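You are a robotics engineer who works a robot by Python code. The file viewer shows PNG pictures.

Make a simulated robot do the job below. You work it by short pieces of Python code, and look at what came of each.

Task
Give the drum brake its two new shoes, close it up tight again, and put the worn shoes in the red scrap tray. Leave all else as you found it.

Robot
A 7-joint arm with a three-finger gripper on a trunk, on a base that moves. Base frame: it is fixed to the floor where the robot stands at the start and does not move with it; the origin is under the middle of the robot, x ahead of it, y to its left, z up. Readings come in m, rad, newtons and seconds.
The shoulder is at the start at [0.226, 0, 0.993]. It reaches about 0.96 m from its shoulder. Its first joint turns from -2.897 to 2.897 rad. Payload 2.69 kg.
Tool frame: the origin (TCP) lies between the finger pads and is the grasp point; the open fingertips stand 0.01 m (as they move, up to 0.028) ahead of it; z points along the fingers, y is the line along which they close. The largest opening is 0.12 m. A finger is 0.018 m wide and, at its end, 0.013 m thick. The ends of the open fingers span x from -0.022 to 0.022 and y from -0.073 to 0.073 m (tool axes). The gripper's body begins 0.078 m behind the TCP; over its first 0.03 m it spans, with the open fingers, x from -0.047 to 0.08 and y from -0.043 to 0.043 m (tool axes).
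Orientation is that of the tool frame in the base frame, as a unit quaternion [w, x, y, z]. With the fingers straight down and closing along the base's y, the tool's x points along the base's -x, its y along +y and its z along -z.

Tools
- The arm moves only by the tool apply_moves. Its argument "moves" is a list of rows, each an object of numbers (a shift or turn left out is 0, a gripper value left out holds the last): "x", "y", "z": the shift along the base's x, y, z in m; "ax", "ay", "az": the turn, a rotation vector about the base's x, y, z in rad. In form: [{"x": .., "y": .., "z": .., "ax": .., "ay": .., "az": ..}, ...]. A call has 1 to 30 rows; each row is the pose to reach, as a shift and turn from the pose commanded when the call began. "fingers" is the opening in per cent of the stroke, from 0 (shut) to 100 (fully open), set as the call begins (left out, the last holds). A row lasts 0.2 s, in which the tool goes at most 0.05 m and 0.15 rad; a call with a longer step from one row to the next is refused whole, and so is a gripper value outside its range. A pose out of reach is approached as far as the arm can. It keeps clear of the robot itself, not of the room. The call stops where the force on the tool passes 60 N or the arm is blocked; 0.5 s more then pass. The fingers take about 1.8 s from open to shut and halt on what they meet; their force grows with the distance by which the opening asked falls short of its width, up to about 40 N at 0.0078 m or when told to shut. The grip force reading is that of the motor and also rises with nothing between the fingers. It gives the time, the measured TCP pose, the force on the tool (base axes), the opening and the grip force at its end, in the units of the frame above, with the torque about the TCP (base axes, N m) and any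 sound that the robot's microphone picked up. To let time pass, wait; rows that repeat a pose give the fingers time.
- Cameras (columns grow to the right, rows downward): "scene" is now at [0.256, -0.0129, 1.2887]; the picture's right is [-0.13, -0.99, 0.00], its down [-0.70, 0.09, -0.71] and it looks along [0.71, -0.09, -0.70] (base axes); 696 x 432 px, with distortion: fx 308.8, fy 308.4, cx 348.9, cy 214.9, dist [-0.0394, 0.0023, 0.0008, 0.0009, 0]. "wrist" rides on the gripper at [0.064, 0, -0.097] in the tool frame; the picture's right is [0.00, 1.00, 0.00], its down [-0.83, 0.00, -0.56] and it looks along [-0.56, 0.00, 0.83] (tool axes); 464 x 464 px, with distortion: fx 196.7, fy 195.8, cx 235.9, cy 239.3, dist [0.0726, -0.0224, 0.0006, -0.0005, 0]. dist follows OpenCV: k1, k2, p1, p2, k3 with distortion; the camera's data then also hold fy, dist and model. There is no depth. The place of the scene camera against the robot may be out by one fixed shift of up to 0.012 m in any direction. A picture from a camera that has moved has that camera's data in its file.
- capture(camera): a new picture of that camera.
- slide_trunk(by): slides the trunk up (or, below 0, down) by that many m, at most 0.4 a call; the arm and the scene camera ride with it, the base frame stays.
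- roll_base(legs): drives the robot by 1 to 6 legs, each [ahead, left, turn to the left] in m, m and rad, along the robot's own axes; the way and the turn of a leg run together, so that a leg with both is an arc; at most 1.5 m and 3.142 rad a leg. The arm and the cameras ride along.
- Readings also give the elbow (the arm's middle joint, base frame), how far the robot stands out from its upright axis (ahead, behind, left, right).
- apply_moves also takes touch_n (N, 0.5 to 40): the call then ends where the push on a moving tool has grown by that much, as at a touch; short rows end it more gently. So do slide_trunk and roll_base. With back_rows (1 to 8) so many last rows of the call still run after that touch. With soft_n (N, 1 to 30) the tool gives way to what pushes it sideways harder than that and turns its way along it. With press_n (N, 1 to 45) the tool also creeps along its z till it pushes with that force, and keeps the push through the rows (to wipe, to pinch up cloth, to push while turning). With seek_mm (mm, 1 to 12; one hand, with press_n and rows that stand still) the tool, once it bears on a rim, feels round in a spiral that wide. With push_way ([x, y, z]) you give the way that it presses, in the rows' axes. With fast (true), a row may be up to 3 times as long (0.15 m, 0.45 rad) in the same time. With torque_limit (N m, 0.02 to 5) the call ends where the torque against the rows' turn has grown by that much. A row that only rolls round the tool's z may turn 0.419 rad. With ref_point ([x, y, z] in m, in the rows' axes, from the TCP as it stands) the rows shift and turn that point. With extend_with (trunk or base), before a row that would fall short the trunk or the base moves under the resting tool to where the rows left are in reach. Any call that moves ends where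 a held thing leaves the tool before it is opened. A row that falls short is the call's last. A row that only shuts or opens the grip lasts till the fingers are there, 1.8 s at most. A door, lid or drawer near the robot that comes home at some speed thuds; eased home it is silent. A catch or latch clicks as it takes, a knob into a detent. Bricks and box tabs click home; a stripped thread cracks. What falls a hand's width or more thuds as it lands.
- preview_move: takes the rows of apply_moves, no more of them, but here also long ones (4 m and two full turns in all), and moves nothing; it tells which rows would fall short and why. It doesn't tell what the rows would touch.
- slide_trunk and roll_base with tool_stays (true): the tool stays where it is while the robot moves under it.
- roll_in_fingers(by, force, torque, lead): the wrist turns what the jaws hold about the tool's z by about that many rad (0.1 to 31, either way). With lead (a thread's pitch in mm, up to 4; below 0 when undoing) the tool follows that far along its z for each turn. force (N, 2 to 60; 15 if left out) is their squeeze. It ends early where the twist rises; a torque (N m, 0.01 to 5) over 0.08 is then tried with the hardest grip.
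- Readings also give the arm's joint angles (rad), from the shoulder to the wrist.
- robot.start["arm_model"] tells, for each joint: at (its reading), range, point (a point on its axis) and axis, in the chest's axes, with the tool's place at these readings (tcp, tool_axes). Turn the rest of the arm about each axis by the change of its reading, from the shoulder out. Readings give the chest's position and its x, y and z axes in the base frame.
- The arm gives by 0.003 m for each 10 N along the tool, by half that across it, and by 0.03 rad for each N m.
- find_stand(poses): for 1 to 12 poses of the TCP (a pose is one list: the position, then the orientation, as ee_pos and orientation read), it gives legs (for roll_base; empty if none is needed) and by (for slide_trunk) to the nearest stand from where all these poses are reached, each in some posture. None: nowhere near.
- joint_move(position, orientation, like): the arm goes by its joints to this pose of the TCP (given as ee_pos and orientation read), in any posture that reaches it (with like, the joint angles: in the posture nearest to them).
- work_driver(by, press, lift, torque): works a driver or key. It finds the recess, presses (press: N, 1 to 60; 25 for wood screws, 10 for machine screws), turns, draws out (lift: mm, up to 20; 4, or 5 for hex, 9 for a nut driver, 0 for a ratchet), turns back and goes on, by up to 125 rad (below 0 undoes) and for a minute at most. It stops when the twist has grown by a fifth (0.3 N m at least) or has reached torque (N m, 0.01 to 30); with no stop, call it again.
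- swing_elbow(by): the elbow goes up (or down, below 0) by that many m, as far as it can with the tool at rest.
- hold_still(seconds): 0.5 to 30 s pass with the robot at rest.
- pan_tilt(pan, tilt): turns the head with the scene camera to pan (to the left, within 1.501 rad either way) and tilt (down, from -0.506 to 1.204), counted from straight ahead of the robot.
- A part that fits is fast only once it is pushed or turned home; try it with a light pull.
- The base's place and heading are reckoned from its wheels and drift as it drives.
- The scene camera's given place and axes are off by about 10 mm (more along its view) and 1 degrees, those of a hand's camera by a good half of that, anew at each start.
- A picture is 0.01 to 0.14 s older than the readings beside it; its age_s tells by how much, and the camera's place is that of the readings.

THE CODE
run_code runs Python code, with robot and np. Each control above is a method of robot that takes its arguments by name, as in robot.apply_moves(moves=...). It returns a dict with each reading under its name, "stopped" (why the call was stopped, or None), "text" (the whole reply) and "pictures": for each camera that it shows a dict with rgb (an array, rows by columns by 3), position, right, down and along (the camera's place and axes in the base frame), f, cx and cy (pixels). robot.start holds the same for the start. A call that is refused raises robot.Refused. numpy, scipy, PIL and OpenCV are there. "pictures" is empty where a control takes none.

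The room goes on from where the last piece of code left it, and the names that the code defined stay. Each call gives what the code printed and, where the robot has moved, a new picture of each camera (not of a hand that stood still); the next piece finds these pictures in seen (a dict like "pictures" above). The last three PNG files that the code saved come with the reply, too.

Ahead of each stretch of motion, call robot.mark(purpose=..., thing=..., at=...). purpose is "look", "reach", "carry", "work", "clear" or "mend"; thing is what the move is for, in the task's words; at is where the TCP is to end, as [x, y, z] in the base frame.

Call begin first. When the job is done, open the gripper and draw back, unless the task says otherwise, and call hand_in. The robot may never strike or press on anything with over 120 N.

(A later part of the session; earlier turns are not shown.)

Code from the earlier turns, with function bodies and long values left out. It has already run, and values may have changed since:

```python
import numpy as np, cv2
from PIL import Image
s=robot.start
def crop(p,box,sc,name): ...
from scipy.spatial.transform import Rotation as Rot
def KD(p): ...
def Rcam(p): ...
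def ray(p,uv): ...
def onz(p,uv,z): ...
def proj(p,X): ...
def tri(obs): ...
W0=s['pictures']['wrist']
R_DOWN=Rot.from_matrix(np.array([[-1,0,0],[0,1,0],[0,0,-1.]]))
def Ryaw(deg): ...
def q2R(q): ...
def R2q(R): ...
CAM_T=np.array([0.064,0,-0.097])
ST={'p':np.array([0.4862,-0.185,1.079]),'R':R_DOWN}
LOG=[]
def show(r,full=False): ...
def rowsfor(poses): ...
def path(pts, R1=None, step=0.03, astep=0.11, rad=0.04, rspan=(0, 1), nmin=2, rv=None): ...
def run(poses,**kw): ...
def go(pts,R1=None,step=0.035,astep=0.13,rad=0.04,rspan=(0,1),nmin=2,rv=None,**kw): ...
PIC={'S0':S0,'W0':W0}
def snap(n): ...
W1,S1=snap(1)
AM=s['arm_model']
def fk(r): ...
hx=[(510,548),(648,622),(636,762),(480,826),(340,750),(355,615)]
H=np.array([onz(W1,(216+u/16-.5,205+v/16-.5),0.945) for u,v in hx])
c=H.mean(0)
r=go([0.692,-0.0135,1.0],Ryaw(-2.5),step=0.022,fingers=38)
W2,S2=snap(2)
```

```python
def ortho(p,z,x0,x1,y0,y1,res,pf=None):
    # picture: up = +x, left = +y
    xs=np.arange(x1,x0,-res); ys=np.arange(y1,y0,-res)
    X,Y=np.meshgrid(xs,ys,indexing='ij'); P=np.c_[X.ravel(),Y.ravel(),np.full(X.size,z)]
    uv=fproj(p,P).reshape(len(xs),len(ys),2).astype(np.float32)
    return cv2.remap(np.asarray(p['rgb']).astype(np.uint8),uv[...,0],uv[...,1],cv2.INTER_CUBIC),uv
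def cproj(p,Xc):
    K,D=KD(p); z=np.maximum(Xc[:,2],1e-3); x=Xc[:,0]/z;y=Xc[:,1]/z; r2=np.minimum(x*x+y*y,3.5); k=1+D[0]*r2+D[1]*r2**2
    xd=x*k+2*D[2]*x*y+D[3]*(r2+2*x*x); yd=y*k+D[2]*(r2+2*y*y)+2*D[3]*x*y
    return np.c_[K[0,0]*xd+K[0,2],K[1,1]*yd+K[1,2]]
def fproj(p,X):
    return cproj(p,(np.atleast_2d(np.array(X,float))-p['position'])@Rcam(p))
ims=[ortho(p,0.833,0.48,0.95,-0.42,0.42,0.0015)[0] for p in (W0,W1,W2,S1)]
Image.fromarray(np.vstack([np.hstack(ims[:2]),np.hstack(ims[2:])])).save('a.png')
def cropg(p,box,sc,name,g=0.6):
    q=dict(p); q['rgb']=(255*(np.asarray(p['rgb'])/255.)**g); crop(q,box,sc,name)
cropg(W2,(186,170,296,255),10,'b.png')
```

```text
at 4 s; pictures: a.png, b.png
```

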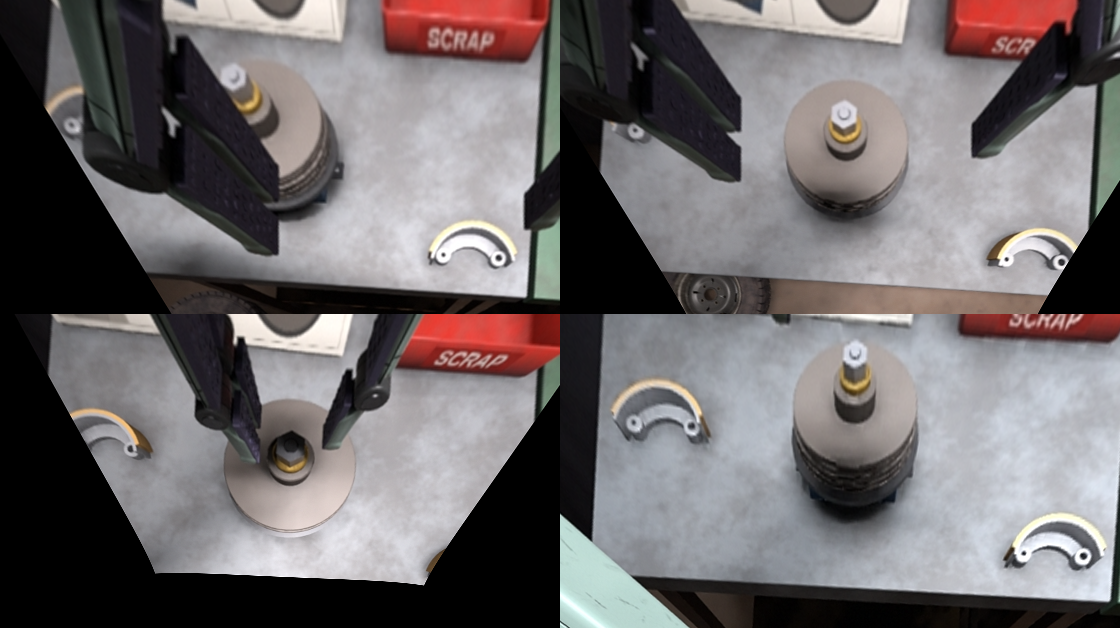

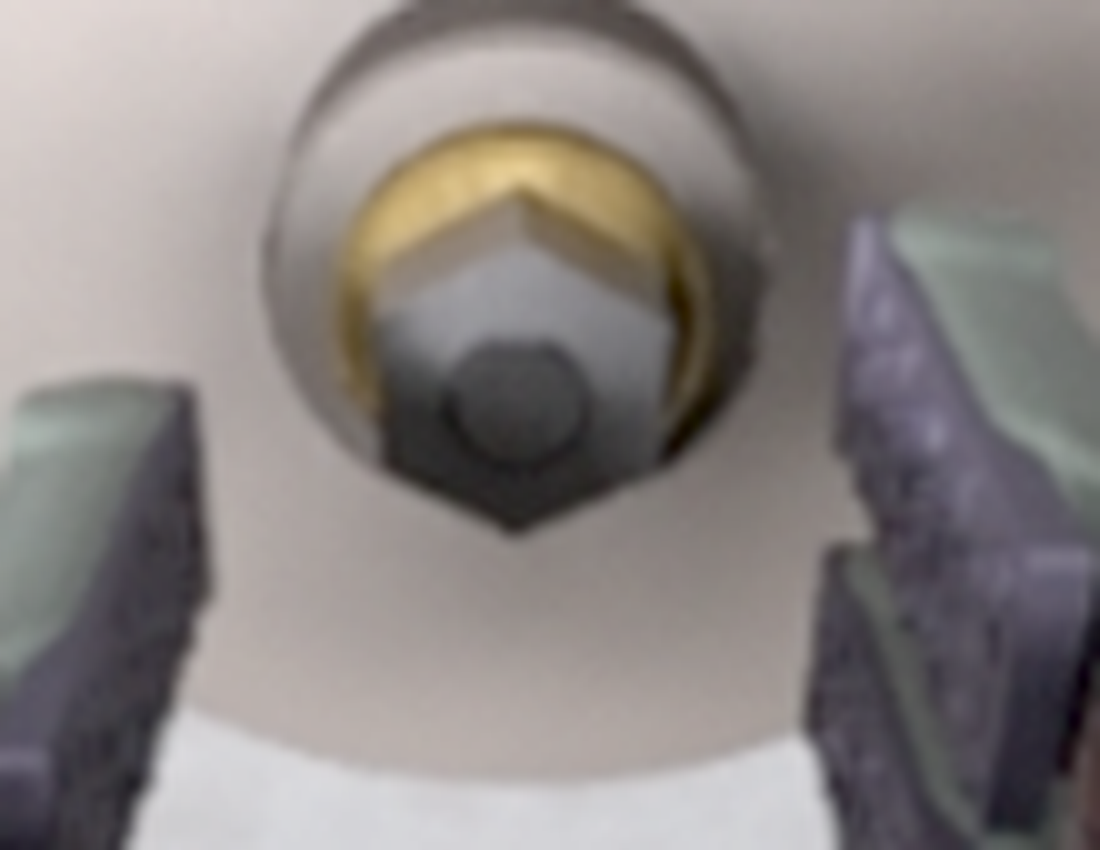

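```python
from scipy.optimize import least_squares
from scipy.sparse import lil_matrix
from scipy import ndimage as ndi
a_=np.radians(33.76)
RCT=Rot.from_matrix(np.array([[0,1,0],[-np.cos(a_),0,-np.sin(a_)],[-np.sin(a_),0,np.cos(a_)]]).T)
PIC['W0']['read']=s; PIC['S0']['read']=s
def toolpose(p):
    r=p['read']; p1,R1=fk(r); p2,R2=np.array(r['ee_pos']),q2R(r['orientation'])
    R3=Rot.from_matrix(Rcam(p))*RCT.inv()
    R=Rot.concatenate([R1,R2,R3]).mean(); p3=p['position']-R.apply(CAM_T)
    return (p1+p2+p3)/3,R
CAL={'w':np.zeros(6),'s':np.zeros(6),'v':{},'zt':0.833}
def cam(name,cal=None):
    cal=cal or CAL; p=PIC[name]; q=dict(p)
    if name[0]=='W':
        if 'tp' not in p: p['tp']=toolpose(p)
        t,R=p['tp']; v=cal['v'].get(name,np.zeros(6)); t=t+v[:3]; R=Rot.from_rotvec(v[3:])*R
        q['position']=t+R.apply(CAM_T+cal['w'][:3]); M=(R*Rot.from_rotvec(cal['w'][3:])*RCT).as_matrix(); q['tool']=(t,R)
    else:
        q['position']=p['position']+cal['s'][:3]; M=Rot.from_rotvec(cal['s'][3:]).as_matrix()@Rcam(p)
    q['right'],q['down'],q['along']=M.T
    return q
def toolcam(cal=None,name='W0'):
    cal=cal or CAL; q=dict(PIC[name]); q['position']=CAM_T+cal['w'][:3]
    q['right'],q['down'],q['along']=(Rot.from_rotvec(cal['w'][3:])*RCT).as_matrix().T; return q
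X0,X1,Y0,Y1,RES=0.48,0.95,-0.40,0.40,0.001
def tex(name):
    p=cam(name); im,uv=ortho(p,CAL['zt'],X0,X1,Y0,Y1,RES); im=im.astype(np.float32)
    h,w=p['rgb'].shape[:2]
    g=im.mean(2); sm=cv2.GaussianBlur(im,(0,0),1.5)
    m=(uv[...,0]>3)&(uv[...,0]<w-4)&(uv[...,1]>3)&(uv[...,1]<h-4)&(g>85)&(g<245)&(np.ptp(sm,axis=2)<24)
    X,Y=np.meshgrid(np.arange(X1,X0,-RES),np.arange(Y1,Y0,-RES),indexing='ij')
    m&=(X>0.54+0.07*Y)&(Y>-0.36)&(Y<0.33)&(X<0.85)
    lg=np.log(g+1); bp=cv2.GaussianBlur(lg,(0,0),2)-cv2.GaussianBlur(lg,(0,0),7)
    gr=np.hypot(*np.gradient(cv2.GaussianBlur(lg,(0,0),1.5)))
    m&=gr<0.02
    for z in(0.833,0.87,0.90):
        c=np.array([0.696,-0.013,z]); o=p['position']; k=(CAL['zt']-o[2])/(z-o[2]); cc=o+(c-o)*k
        m&=np.hypot(X-cc[0],Y-cc[1])>0.088*k
    m=ndi.binary_erosion(m,iterations=7)
    return bp.astype(np.float32),m,uv
def tracks(names,hw=20,sr=14,stepp=22,thr=0.75,off={}):
    T={n:tex(n) for n in names}; out=[]
    H,Wd=T[names[0]][0].shape
    for i in range(hw+sr,H-hw-sr,stepp):
        for j in range(hw+sr,Wd-hw-sr,stepp):
            ok=[n for n in names if T[n][1][i-hw:i+hw+1,j-hw:j+hw+1].all()]
            if len(ok)<2: continue
            ref=ok[0]; t=T[ref][0][i-hw:i+hw+1,j-hw:j+hw+1]; ob={ref:T[ref][2][i,j].astype(float)}
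            for n in ok[1:]:
                c=cv2.matchTemplate(T[n][0][i-hw-sr:i+hw+sr+1,j-hw-sr:j+hw+sr+1],t,cv2.TM_CCOEFF_NORMED)
                a,b=np.unravel_index(c.argmax(),c.shape)
                if c.max()<thr or min(a,b)==0 or max(a,b)==2*sr: continue
                da=0.5*(c[a-1,b]-c[a+1,b])/(c[a-1,b]-2*c[a,b]+c[a+1,b]); db=0.5*(c[a,b-1]-c[a,b+1])/(c[a,b-1]-2*c[a,b]+c[a,b+1])
                ii,jj=i+a-sr+da,j+b-sr+db
                ob[n]=np.array([ndi.map_coordinates(T[n][2][...,k],[[ii],[jj]],order=1)[0] for k in(0,1)],float)
            if len(ob)>1: out.append((np.array([X1-i*RES,Y1-j*RES]),ob))
    return out
def px(box,sc,u,v): return np.array([box[0]+u/sc-.5,box[1]+v/sc-.5])
PTS={'stud':{'W0':px((232,180),4.5,464,535),'W1':px((216,205),16,494,700),'W2':px((186,170),10,517,404),'S1':px((140,150),5,902,89)},
 'cardc':{'W0':px((232,180),4.5,172,590),'W1':px((130,170),4.5,353,517),'W2':px((136,90),5,314,939),'S1':px((160,15),6,1152,845)},
 'cardeye':{'W0':px((232,180),4.5,320,721),'W1':px((130,170),4.5,508,664),'W2':np.array([243.3,317.6]),'S1':px((160,15),6,933,684)},
 'Rsmall':{'W0':px((110,150),7,658,362),'S1':px((420,190),7,309,424)},
 'Rbig':{'W0':px((110,150),7,337,343),'S1':px((420,190),7,623,401)},
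 'Lsmall':{'W0':px((232,180),4.5,991,448),'W1':px((300,190),6,678,293),'S1':px((140,150),5,161,289)}}
FING=[(0.12,[((0.009,-1),px((30,190),6,680,178)),((-0.009,-1),px((30,190),6,719,314)),((0.022,1),px((300,190),6,236,72)),((0.004,1),px((300,190),6,184,222)),((-0.004,1),px((300,190),6,164,290)),((-0.022,1),px((300,190),6,125,412))]),
 (0.0454,[((0.009,-1),px((186,170),10,194,386)),((-0.009,-1),px((186,170),10,214,592)),((0.022,1),px((186,170),10,853,216)),((0.004,1),px((186,170),10,836,450)),((-0.004,1),px((186,170),10,825,548)),((-0.022,1),px((186,170),10,803,730))])]
def BA(TR,PTS,FING,extra=None):
    names=sorted({n for _,ob in TR for n in ob}|{n for ob in PTS.values() for n in ob}); wn=[n for n in names if n[0]=='W']
    keys=list(PTS); P0=np.array([tri([(cam(n),uv) for n,uv in PTS[k].items()])[0] for k in keys])
    x0=np.r_[CAL['w'],CAL['s'],CAL['zt'],[0.01+0.018*(g<0.1) for g,_ in FING],np.concatenate([CAL['v'].get(n,np.zeros(6)) for n in wn]),P0.ravel()]
    nf=len(FING)
    def un(x):
        c={'w':x[:6],'s':x[6:12],'zt':x[12],'fz':x[13:13+nf]}; o=13+nf
        c['v']={n:x[o+6*i:o+6*i+6] for i,n in enumerate(wn)}; o+=6*len(wn)
        c['P']=dict(zip(keys,x[o:].reshape(-1,3))); return c
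    idx={n:np.array([i for i,(_,ob) in enumerate(TR) if n in ob],int) for n in names}; nd={}
    for n in names:
        if len(idx[n]):
            K,D=KD(PIC[n]); u=cv2.undistortPointsIter(np.array([[TR[i][1][n]] for i in idx[n]]),K,D,None,None,(3,100,1e-9))[:,0]; nd[n]=np.c_[u,np.ones(len(u))]
    def f(x):
        c=un(x); C={n:cam(n,c) for n in names}; res=[c['w'][:3]/0.005,c['w'][3:]/0.008,c['s'][:3]/0.012,c['s'][3:]/0.015,[(c['fz'][0]-0.01)/0.0007]]
        for n in wn: res+=[c['v'][n][:3]/0.0007,c['v'][n][3:]/0.0012]
        acc=np.zeros((len(TR),2));cnt=np.zeros(len(TR));G={}
        for n in nd:
            d=nd[n]@Rcam(C[n]).T; o=C[n]['position']; G[n]=(o+d*((c['zt']-o[2])/d[:,2])[:,None])[:,:2]; acc[idx[n]]+=G[n];cnt[idx[n]]+=1
        for n in nd: res.append(((G[n]-acc[idx[n]]/cnt[idx[n],None])/0.0005).ravel())
        for k in keys:
            for n,uv in PTS[k].items(): res.append((fproj(C[n],c['P'][k])[0]-uv)/0.4)
        tc=toolcam(c)
        for (g,L),z in zip(FING,c['fz']):
            res.append(((fproj(tc,[[a,b*g/2,z] for (a,b),_ in L])-np.array([uv for _,uv in L]))/0.7).ravel())
        if extra: res.append(extra(c))
        return np.concatenate(res)
    so=least_squares(f,x0,x_scale=0.001,loss='soft_l1',f_scale=2); c=un(so.x)
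    sd=un(np.sqrt(np.diag(np.linalg.pinv(so.jac.T@so.jac))))
    print('rms',np.sqrt(np.mean(so.fun**2)),'n',len(so.fun))
    for k in('w','s','zt','fz'): print(k,c[k],'+-',sd[k])
    for n in wn: print(n,c['v'][n])
    for k in keys: print(k,c['P'][k],'+-',sd['P'][k])
    return c
TR=tracks(['W1','W0','W2']); print(len(TR))
CAL=BA(TR,PTS,FING)
TR=tracks(['W1','W0','W2','S1']); print(len(TR),sum('S1' in o for _,o in TR))
CAL=BA(TR,PTS,FING)
```

```text
89
rms 0.34851222013403343 n 493
w [ 0.0055  0.0001 -0.0045  0.0095 -0.0064 -0.0022] +- [0.0003 0.0004 0.0008 0.0019 0.002  0.0025]
s [ 0.0012 -0.0001 -0.0178  0.0119  0.0105  0.0016] +- [0.0024 0.0031 0.0031 0.004  0.0051 0.0047]
zt 0.8356081387665562 +- 0.001465571571072354
fz [0.01   0.0277] +- [0.0007 0.0009]
W0 [-0.     -0.0002  0.0001  0.001   0.0001  0.0001]
W1 [ 0.0005  0.0002 -0.0001 -0.0004 -0.0003 -0.0003]
W2 [-0.0005  0.0001  0.     -0.0007  0.0002  0.0001]
stud [ 0.6955 -0.0148  0.9495] +- [0.0011 0.0006 0.0015]
cardc [ 0.8815 -0.0942  0.8413] +- [0.0029 0.0011 0.0025]
cardeye [ 0.9239 -0.0135  0.896 ] +- [0.0037 0.0011 0.0025]
Rsmall [ 0.5572 -0.2449  0.8529] +- [0.0025 0.0015 0.0051]
Rbig [ 0.5527 -0.324   0.854 ] +- [0.0031 0.0032 0.0067]
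Lsmall [0.7451 0.2923 0.8469] +- [0.0025 0.0031 0.0029]
129 123
rms 0.3360978490800948 n 827
w [ 0.0054  0.0002 -0.0046  0.0104 -0.0055 -0.0021] +- [0.0003 0.0003 0.0008 0.0015 0.0017 0.0025]
s [ 0.0038  0.0014 -0.0178  0.0128  0.0129 -0.0027] +- [0.0012 0.0012 0.0012 0.0013 0.0014 0.0026]
zt 0.8359110608922754 +- 0.001452764124485563
fz [0.01   0.0278] +- [0.0007 0.0009]
W0 [ 0.0001 -0.0001  0.0003  0.0011  0.0001  0.0004]
W1 [ 0.0005  0.0001 -0.0001 -0.0002 -0.0005 -0.0007]
W2 [-0.0006  0.     -0.0001 -0.0011  0.0004  0.0002]
stud [ 0.6952 -0.0149  0.9498] +- [0.0011 0.0006 0.0014]
cardc [ 0.881  -0.0944  0.8412] +- [0.0028 0.001  0.0025]
cardeye [ 0.9228 -0.0139  0.8962] +- [0.0036 0.0011 0.0024]
Rsmall [ 0.5585 -0.2452  0.8506] +- [0.0017 0.0013 0.003 ]
Rbig [ 0.5544 -0.3254  0.8507] +- [0.0019 0.0021 0.0034]
Lsmall [0.7436 0.2896 0.8489] +- [0.002  0.0023 0.0022]
at 4 s; pictures: none, as the robot has not moved
```

```python
AX=np.array([0.6952,-0.0149])
def overlay(name,box,sc,curves,fn,g=0.8,p=None):
    p=p or cam(name)
    im=Image.fromarray((255*(np.asarray(p['rgb'])/255.)**g).astype(np.uint8)).crop(box); im=np.array(im.resize((int(im.width*sc),int(im.height*sc)),Image.LANCZOS))
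    cols=[(255,0,0),(0,255,0),(0,120,255),(255,0,255),(0,255,255),(255,128,0)]
    for i,C in enumerate(curves):
        uv=(fproj(p,C)+0.5-np.array(box[:2]))*sc
        for u,v in uv:
            if abs(u)<5000 and abs(v)<5000: cv2.circle(im,(int(u),int(v)),1 if len(C)>12 else 3,cols[i%6],-1)
    Image.fromarray(im).save(fn)
def circ(c,r,z,n=60,ph=0):
    t=np.arange(n)*2*np.pi/n+np.radians(ph); return np.c_[c[0]+r*np.cos(t),c[1]+r*np.sin(t),np.full(n,z)]
cv=[circ(AX,0.0142,0.948,6,-2.5),circ(AX,0.0142,0.931,6,-2.5),circ(AX,0.018,0.931),circ(AX,0.025,0.924),circ(AX,0.025,0.904),circ(AX,0.074,0.904,150)]
overlay('S1',(275,150,370,245),11,cv,'a.png');overlay('W1',(190,160,305,275),9,cv,'b.png');overlay('W2',(158,85,320,255),6,cv,'c.png')
```

```text
at 4 s; pictures: a.png, b.png, c.png
```

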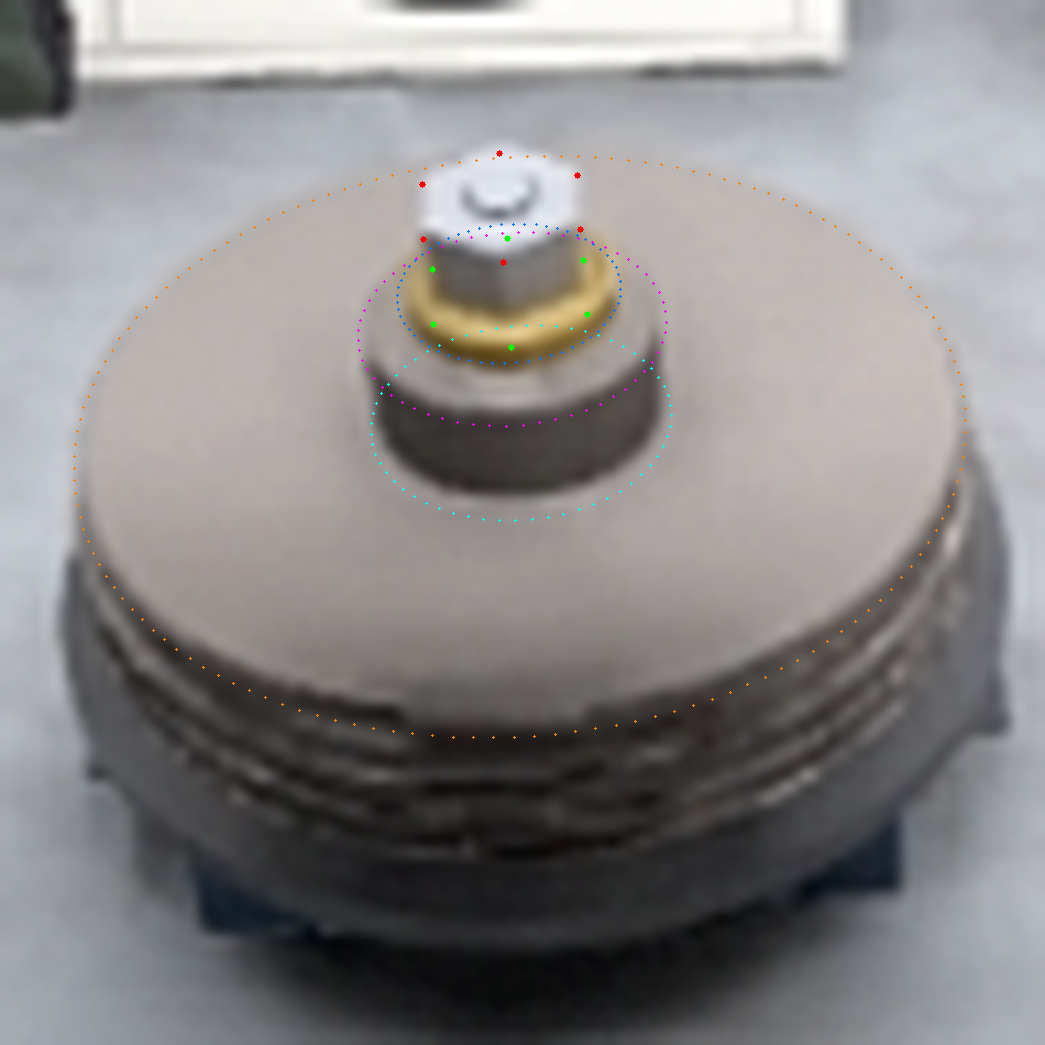

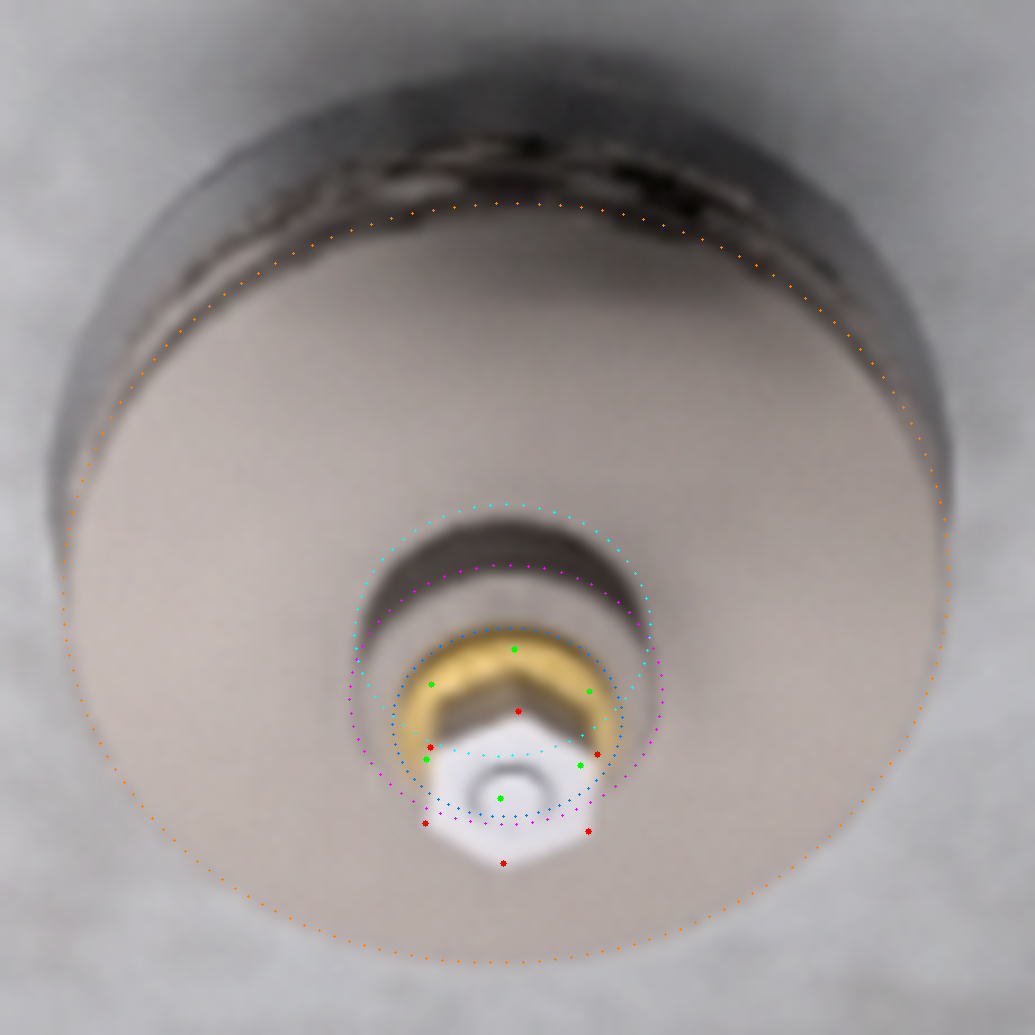

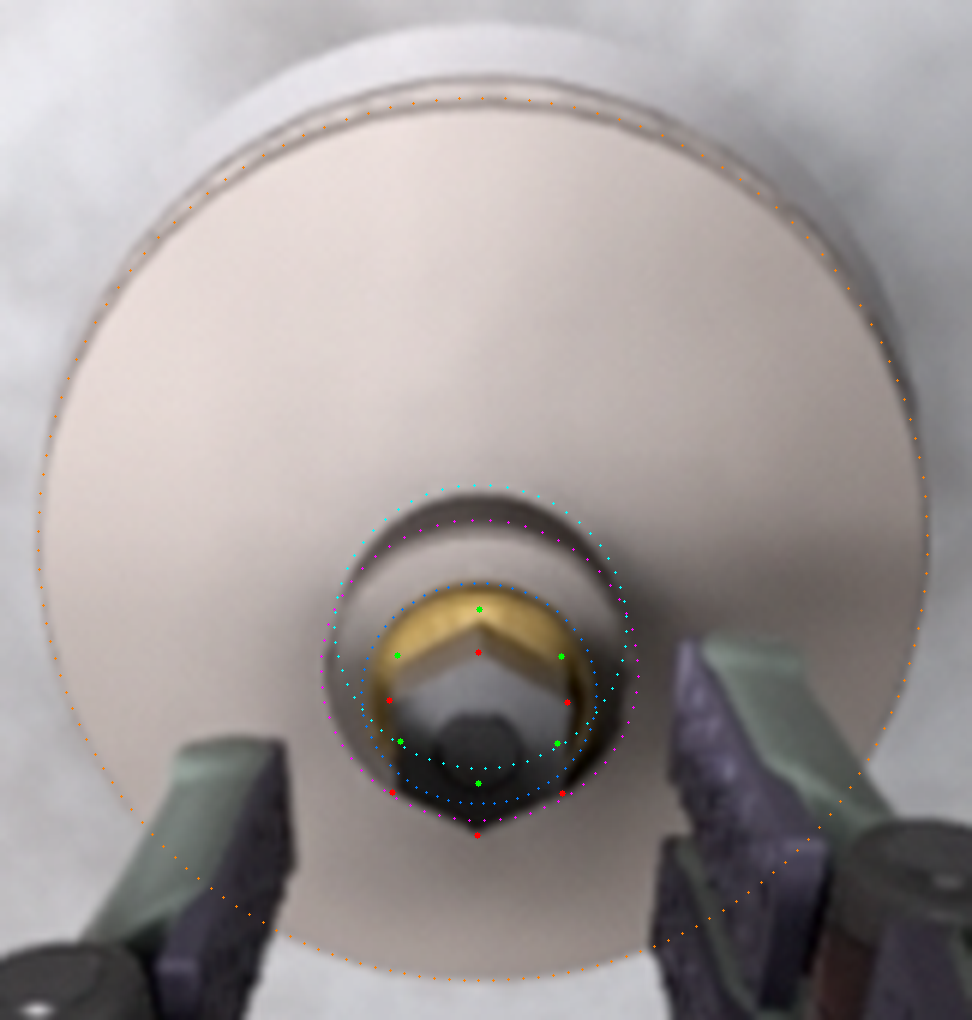

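```python
robot.mark(purpose='reach',thing='nut of the drum brake',at=[0.695,-0.0145,0.966])
r=go([0.695,-0.0142,0.966],step=0.012,fingers=30,touch_n=6)
W3,S3=snap(3); print(toolpose(W3)[0])
cv=[circ(AX,0.01386,0.949,6,-2.5),circ(AX,0.01386,0.936,6,-2.5),circ(AX,0.017,0.933),circ(AX,0.0235,0.926),circ(AX,0.0235,0.907),circ(AX,0.073,0.907,150)]
overlay('S3',(275,130,370,225),11,cv,'a.png');overlay('W3',(178,150,300,280),8,cv,'b.png',g=0.6)
```

```text
t 5.8 stop: None | p [0.6976, -0.0174, 0.9674] cmd [ 0.695  -0.0142  0.966 ] ypr [-2.64 -0.   -0.11] F [-0.9, -0.4, 0.7] M [0.03, 0.01, 0.02] gap 0.0358 gf 0.1 q [-0.897, 1.866, 1.267, 1.754, 1.215, 1.798, 2.243]
    joints allow a turn about the tool's z of: [0.698, -5.236]
[ 0.6974 -0.0173  0.9665]
at 6 s; pictures: scene, wrist, a.png, b.png
```

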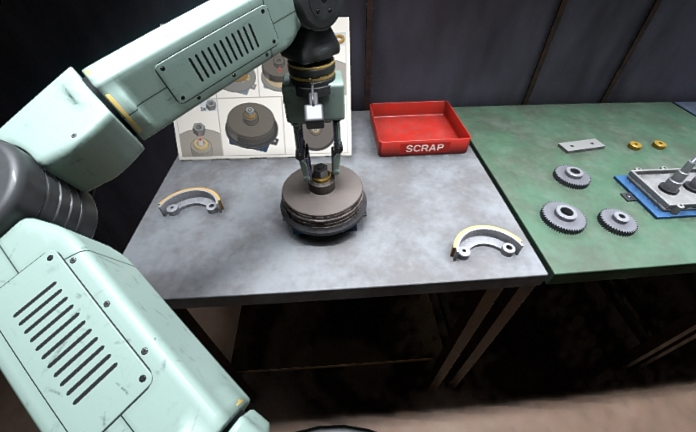

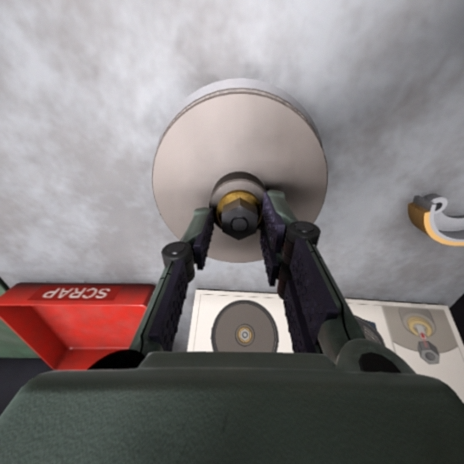

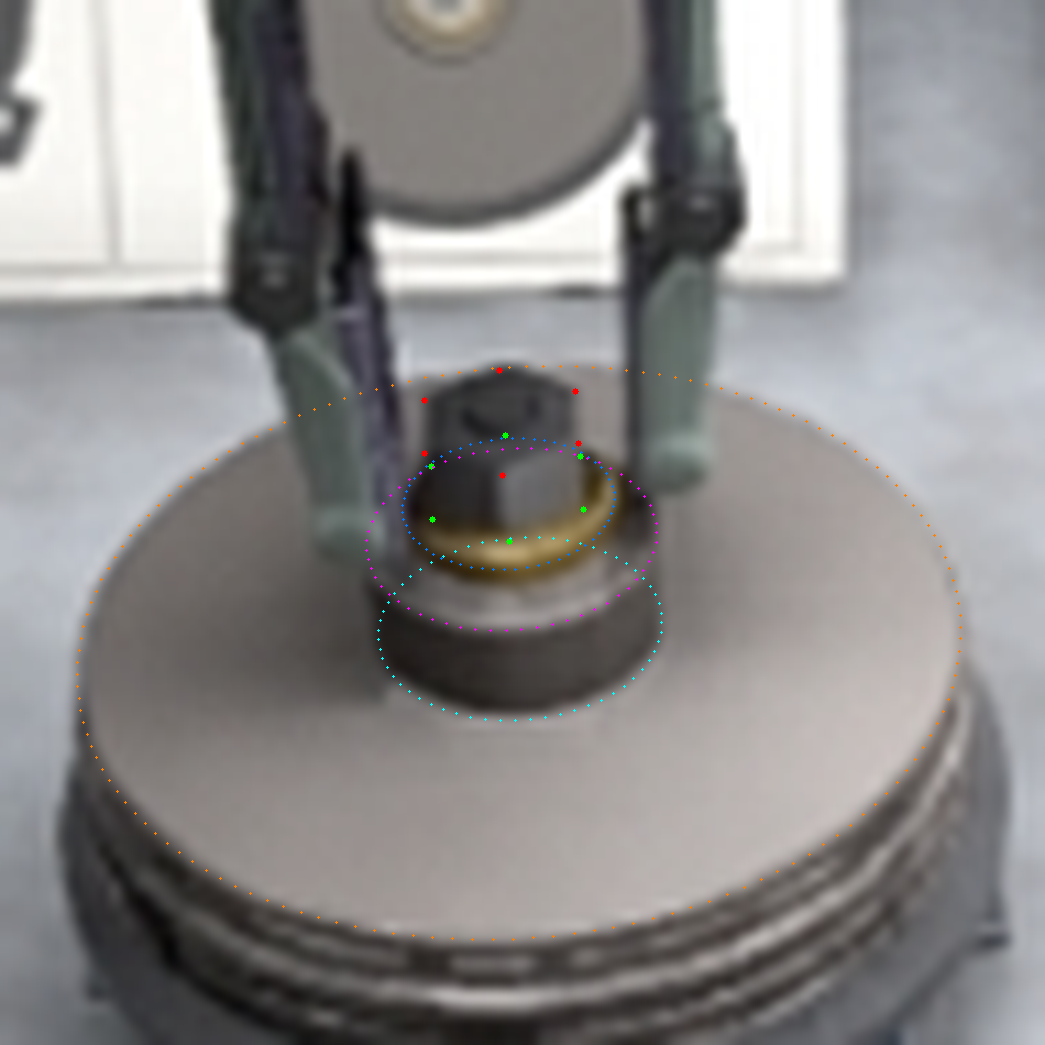

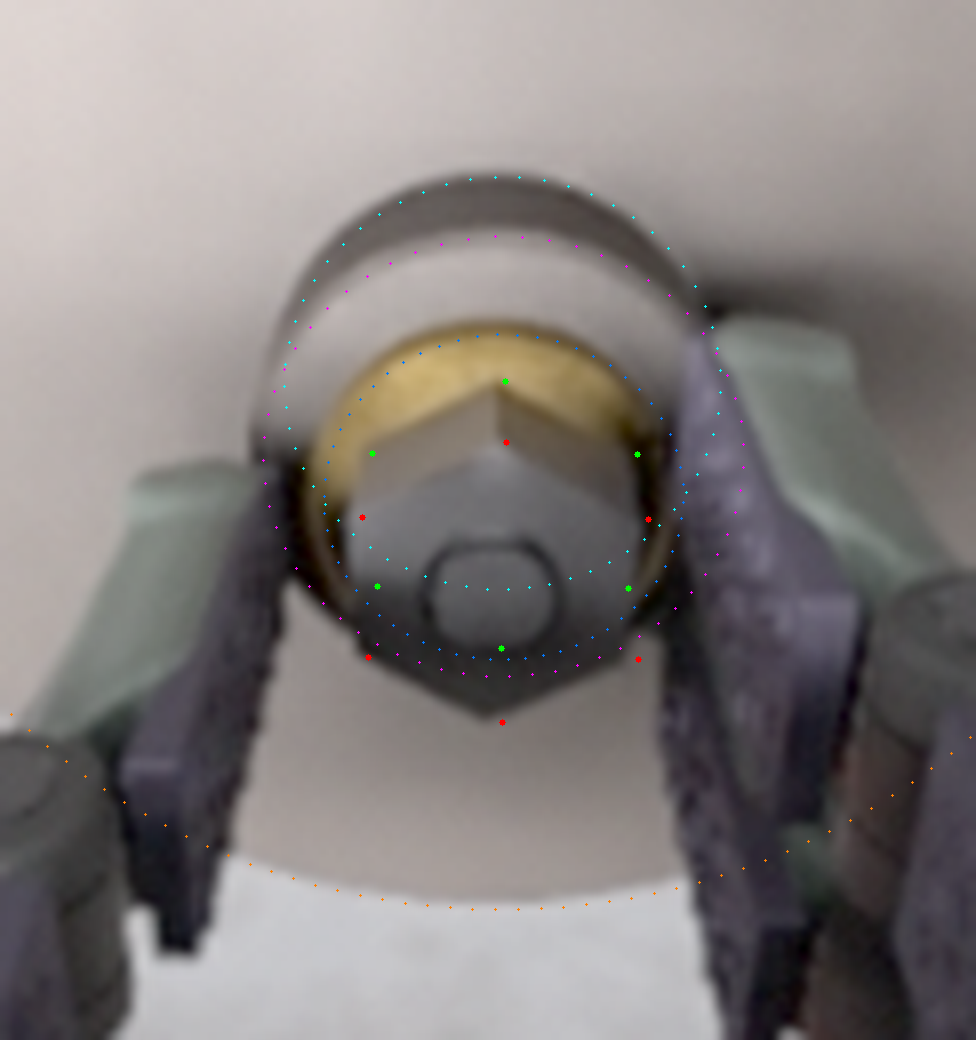

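```python
def camtcp(p):
    R=Rot.from_matrix(Rcam(p))*RCT.inv(); return p['position']-R.apply(CAM_T)
print(fk(r)[0],r['ee_pos'],camtcp(W3),camtcp(seen['wrist']))
print(r['text'])
PTS['stud']['W3']=px((178,150),8,490,602)
TR=tracks(['W1','W0','W2','W3','S1']); print(len(TR),sum('W3' in o for _,o in TR))
CAL=BA(TR,PTS,FING)
for n in '0123':
    t,R=cam('W'+n)['tool']; print(t,(R*R_DOWN.inv()).as_rotvec())
d=np.abs(seen['wrist']['rgb'].astype(int)-W3['rgb']); Image.fromarray(np.clip(d*5,0,255).astype(np.uint8)).save('a.png')
```

```text
[ 0.6969 -0.0159  0.9664] [0.6976, -0.0174, 0.9674] [ 0.6975 -0.0185  0.9655] [ 0.6975 -0.0185  0.9655]
time: 5.8
ee_pos: [0.6976, -0.0174, 0.9674]
orientation: [0.0, 0.023, 1.0, -0.001]
contact_force: [-0.9, -0.4, 0.7]
moment: [0.03, 0.01, 0.02]
finger_gap: 0.0358
gripper_force: 0.1
joint angles: [-0.897, 1.866, 1.267, 1.754, 1.215, 1.798, 2.243]
elbow: [0.4649, 0.2436, 1.11]
joints allow a turn about the tool's z of: [0.698, -5.236]
trunk travel left (down, up): [-0.57, 0.043]
robot x, y, heading: [0.0007, -0.0007, 0.003]
stands out: [0.747, 0.306, 0.313, 0.306]
chest position: [0.1265, 0.0012, 0.9929]
chest axes: [[1.0, 0.0, 0.0], [0.0, 1.0, 0.0], [0.0, 0.0, 1.0]]
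head pan, tilt: [-0.129, 0.778]
136 59
rms 0.3759269457355518 n 973
w [ 0.0053  0.0003 -0.0046  0.0103 -0.005  -0.001 ] +- [0.0003 0.0003 0.0008 0.0013 0.0015 0.0024]
s [ 0.0042  0.0019 -0.0175  0.0124  0.0139 -0.0042] +- [0.0011 0.0012 0.0011 0.0012 0.0012 0.0025]
zt 0.8354380968794977 +- 0.001293093030268714
fz [0.01   0.0278] +- [0.0007 0.0009]
W0 [ 0.     -0.0004  0.0001  0.001   0.0003  0.0004]
W1 [ 0.0008 -0.0001 -0.0003 -0.0003 -0.0003 -0.001 ]
W2 [-0.0003 -0.0004 -0.0004 -0.0011  0.0007 -0.0001]
W3 [-0.0004  0.001   0.0007  0.0003 -0.0007  0.0004]
stud [ 0.6959 -0.0152  0.9492] +- [0.0009 0.0005 0.0013]
cardc [ 0.8812 -0.0951  0.8406] +- [0.0026 0.001  0.0024]
cardeye [ 0.9231 -0.0146  0.8957] +- [0.0034 0.001  0.0023]
Rsmall [ 0.5583 -0.2455  0.8503] +- [0.0017 0.0013 0.0029]
Rbig [ 0.554  -0.3257  0.8505] +- [0.0019 0.002  0.0033]
Lsmall [0.7442 0.2894 0.8483] +- [0.0019 0.0022 0.0021]
[ 0.4857 -0.1849  1.0797] [ 0.0004 -0.0003  0.0015]
[ 0.6082 -0.0273  1.0591] [-0.001   0.0006  0.0009]
[ 0.6922 -0.0147  0.9993] [-0.005  -0.0012 -0.0448]
[ 0.697  -0.0163  0.9672] [-0.0028 -0.0008 -0.0441]
at 6 s; pictures: a.png
```

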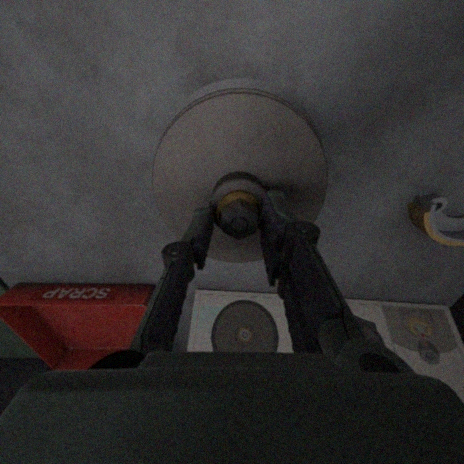

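```python
def toolpose(p):
    r=p['read']; p1,R1=fk(r); p2,R2=np.array(r['ee_pos']),q2R(r['orientation'])
    R3=Rot.from_matrix(Rcam(p))*RCT.inv()
    R=Rot.concatenate([R1,R2,R3]).mean(); p3=p['position']-R.apply(CAM_T)
    return 0.7*p1+0.15*p2+0.15*p3,R
def meas(r=None):
    r=r or LOG[-1]; p1,R1=fk(r); return 0.82*p1+0.18*np.array(r['ee_pos']),Rot.concatenate([R1,q2R(r['orientation'])]).mean()
def sync(rot=False):
    p,R=meas(); ST['p']=p
    if rot: ST['R']=R
def show(r):
    LOG.append(r); p,R=meas(r); e=(R*R_DOWN.inv()).as_euler('zyx',degrees=True)
    print('t',r['time'],'stop:',r['stopped'],'| p',p,'cmd',ST['p'],'yaw,ry,rx',np.round(e,2),'F',r['contact_force'],'M',r['moment'],'gap',r['finger_gap'],'gf',r['gripper_force'],'q',r['joint angles'])
    known=('time','ee_pos','orientation','contact_force','moment','finger_gap','gripper_force','joint angles','elbow','trunk travel','robot x','stands out','chest','head pan')
    for l in r['text'].split('\n'):
        if not l.startswith(known): print('   ',l)
def run(poses,**kw):
    r=robot.apply_moves(moves=rowsfor(poses),**kw)
    if r['stopped'] is None and not any(k in kw for k in('press_n','soft_n')):
        ST['p'],ST['R']=np.array(poses[-1][0],float),poses[-1][1]
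    else:
        ST['p'],ST['R']=meas(r)
    show(r); return r
for n in PIC: PIC[n].pop('tp',None)
CAL=BA(TR,PTS,FING)
AX=CAL['P']['stud'][:2].copy(); t,R=cam('W3')['tool']; print(AX,t)
ST['p']=t.copy()
robot.mark(purpose='reach',thing='nut of the drum brake',at=[float(AX[0]),float(AX[1]),0.9655])
r=run([(np.r_[AX,0.9658],Ryaw(-2.5))]*3,fingers=14)
```

```text
rms 0.3722595926849137 n 973
w [ 0.0053  0.0003 -0.0046  0.0103 -0.005  -0.0015] +- [0.0003 0.0003 0.0008 0.0013 0.0015 0.0024]
s [ 0.0045  0.0021 -0.0178  0.0125  0.014  -0.0036] +- [0.0011 0.0012 0.0011 0.0012 0.0012 0.0025]
zt 0.8355150500181734 +- 0.0012803368672871045
fz [0.01   0.0278] +- [0.0007 0.0009]
W0 [ 0.     -0.0003  0.0001  0.001   0.0003  0.0004]
W1 [ 0.0006  0.     -0.0003 -0.0002 -0.0002 -0.001 ]
W2 [-0.0004 -0.0004 -0.0004 -0.0012  0.0007 -0.0002]
W3 [-0.0002  0.0007  0.0006  0.0003 -0.0008  0.0004]
stud [ 0.6958 -0.0148  0.9491] +- [0.0009 0.0005 0.0013]
cardc [ 0.8809 -0.0945  0.8407] +- [0.0026 0.001  0.0024]
cardeye [ 0.9227 -0.014   0.8957] +- [0.0034 0.001  0.0023]
Rsmall [ 0.5584 -0.2449  0.8504] +- [0.0017 0.0013 0.0029]
Rbig [ 0.5541 -0.3251  0.8506] +- [0.0019 0.002  0.0033]
Lsmall [0.7439 0.2896 0.8484] +- [0.0018 0.0022 0.0021]
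[ 0.6958 -0.0148] [ 0.6969 -0.0158  0.9671]
t 6.8 stop: None | p [ 0.6954 -0.0147  0.9678] cmd [ 0.6958 -0.0148  0.9658] yaw,ry,rx [-2.71 -0.16 -0.02] F [1.1, 3.0, 6.8] M [0.06, 0.07, -0.09] gap 0.0244 gf 34.6 q [-0.901, 1.868, 1.265, 1.758, 1.215, 1.799, 2.244]
    mean force: [0.31, 1.68, 6.1]
    joints allow a turn about the tool's z of: [0.698, -5.236]
at 7 s; pictures: scene, wrist
```

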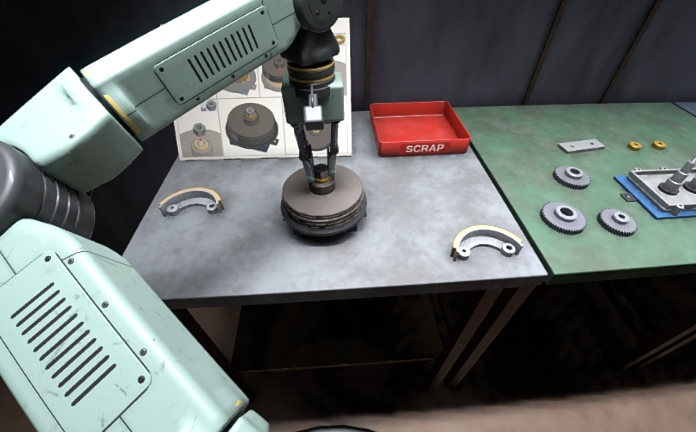

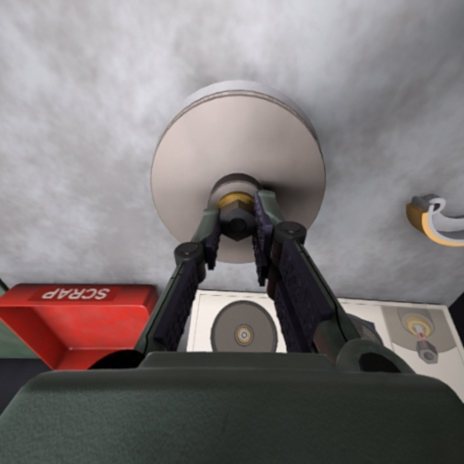

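```python
W4,S4=snap(4)
t,R=cam('W4')['tool']
tips=lambda t,R,g,z=0.028: t+R.apply(np.array([[0.009,-g/2,z],[-0.009,-g/2,z],[0.022,g/2,z],[0.004,g/2,z],[-0.004,g/2,z],[-0.022,g/2,z]]))
cv=[circ(AX,0.01386,0.948,6,-2.5),circ(AX,0.01386,0.936,6,-2.5),tips(t,R,0.024)]
overlay('S4',(295,145,350,200),18,cv,'a.png',g=0.6);overlay('W4',(178,150,300,280),8,cv,'b.png',g=0.55)
for n,uv in(('S1',px((275,150),11,510,319)),('S3',px((275,130),11,508,536)),('W1',px((190,160),9,516,669)),('W3',px((178,150),8,495,381))):
    o,d=ray(cam(n),uv); print(n,o+d*(AX[0]-0.01386-o[0])/d[0])
```

```text
S1 [ 0.6819 -0.0144  0.9358]
S3 [ 0.6819 -0.014   0.9365]
W1 [ 0.6819 -0.014   0.9351]
W3 [ 0.6819 -0.0138  0.9338]
at 7 s; pictures: a.png, b.png
```

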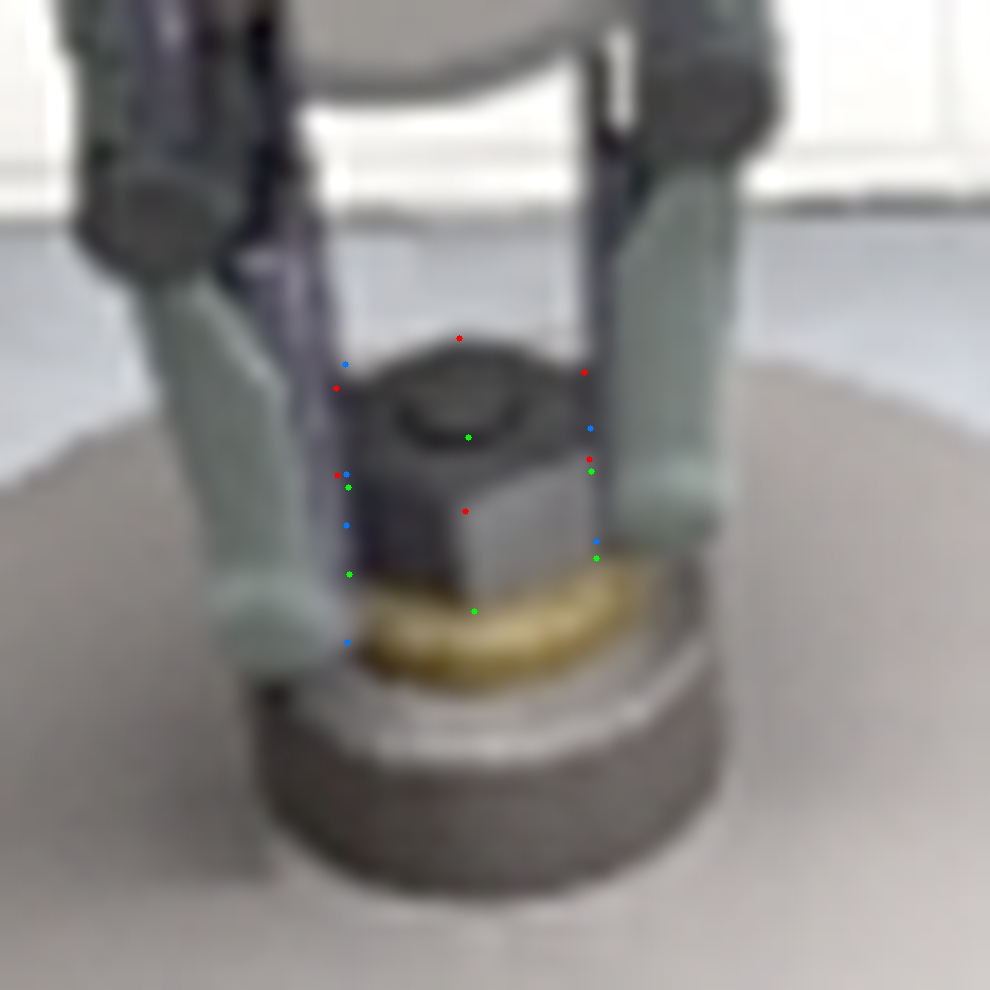

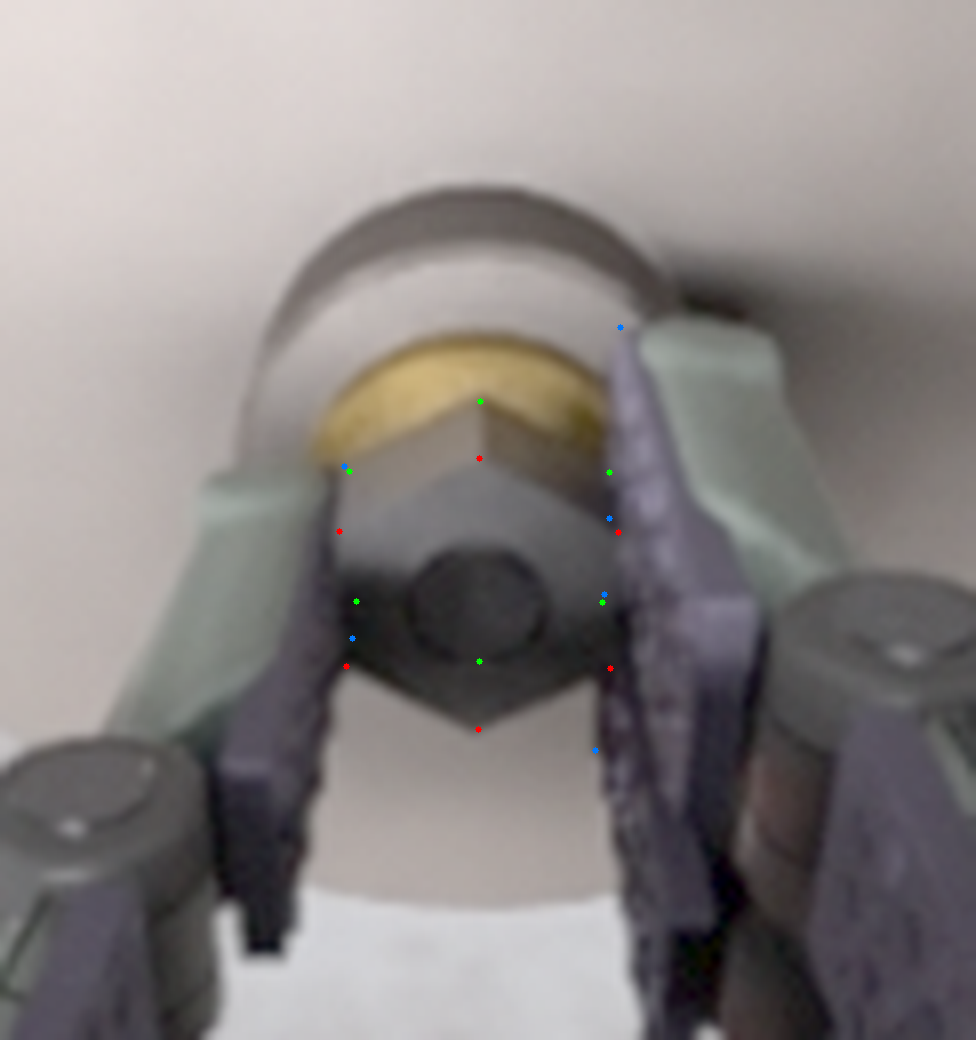

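```python
robot.mark(purpose='work',thing='nut of the drum brake',at=[float(AX[0]),float(AX[1]),0.9676])
r=go([AX[0],AX[1]+0.0002,0.9676],Ryaw(-2.5+6),nmin=3,fingers=0,torque_limit=2.0)
W5,S5=snap(5)
overlay('W5',(178,150,300,280),8,[circ(AX,0.01386,0.948,6,-2.5),circ(AX,0.01386,0.936,6,-2.5)],'b.png',g=0.55)
```

```text
t 7.7 stop: None | p [ 0.6951 -0.0147  0.9677] cmd [ 0.6958 -0.0146  0.9676] yaw,ry,rx [ 3.08 -0.11 -0.  ] F [-3.3, 3.7, 0.2] M [0.0, -0.05, -0.06] gap 0.0244 gf 34.4 q [-0.904, 1.878, 1.272, 1.758, 1.206, 1.791, 2.147]
    joints allow a turn about the tool's z of: [0.873, -5.236]
at 8 s; pictures: scene, wrist, b.png
```

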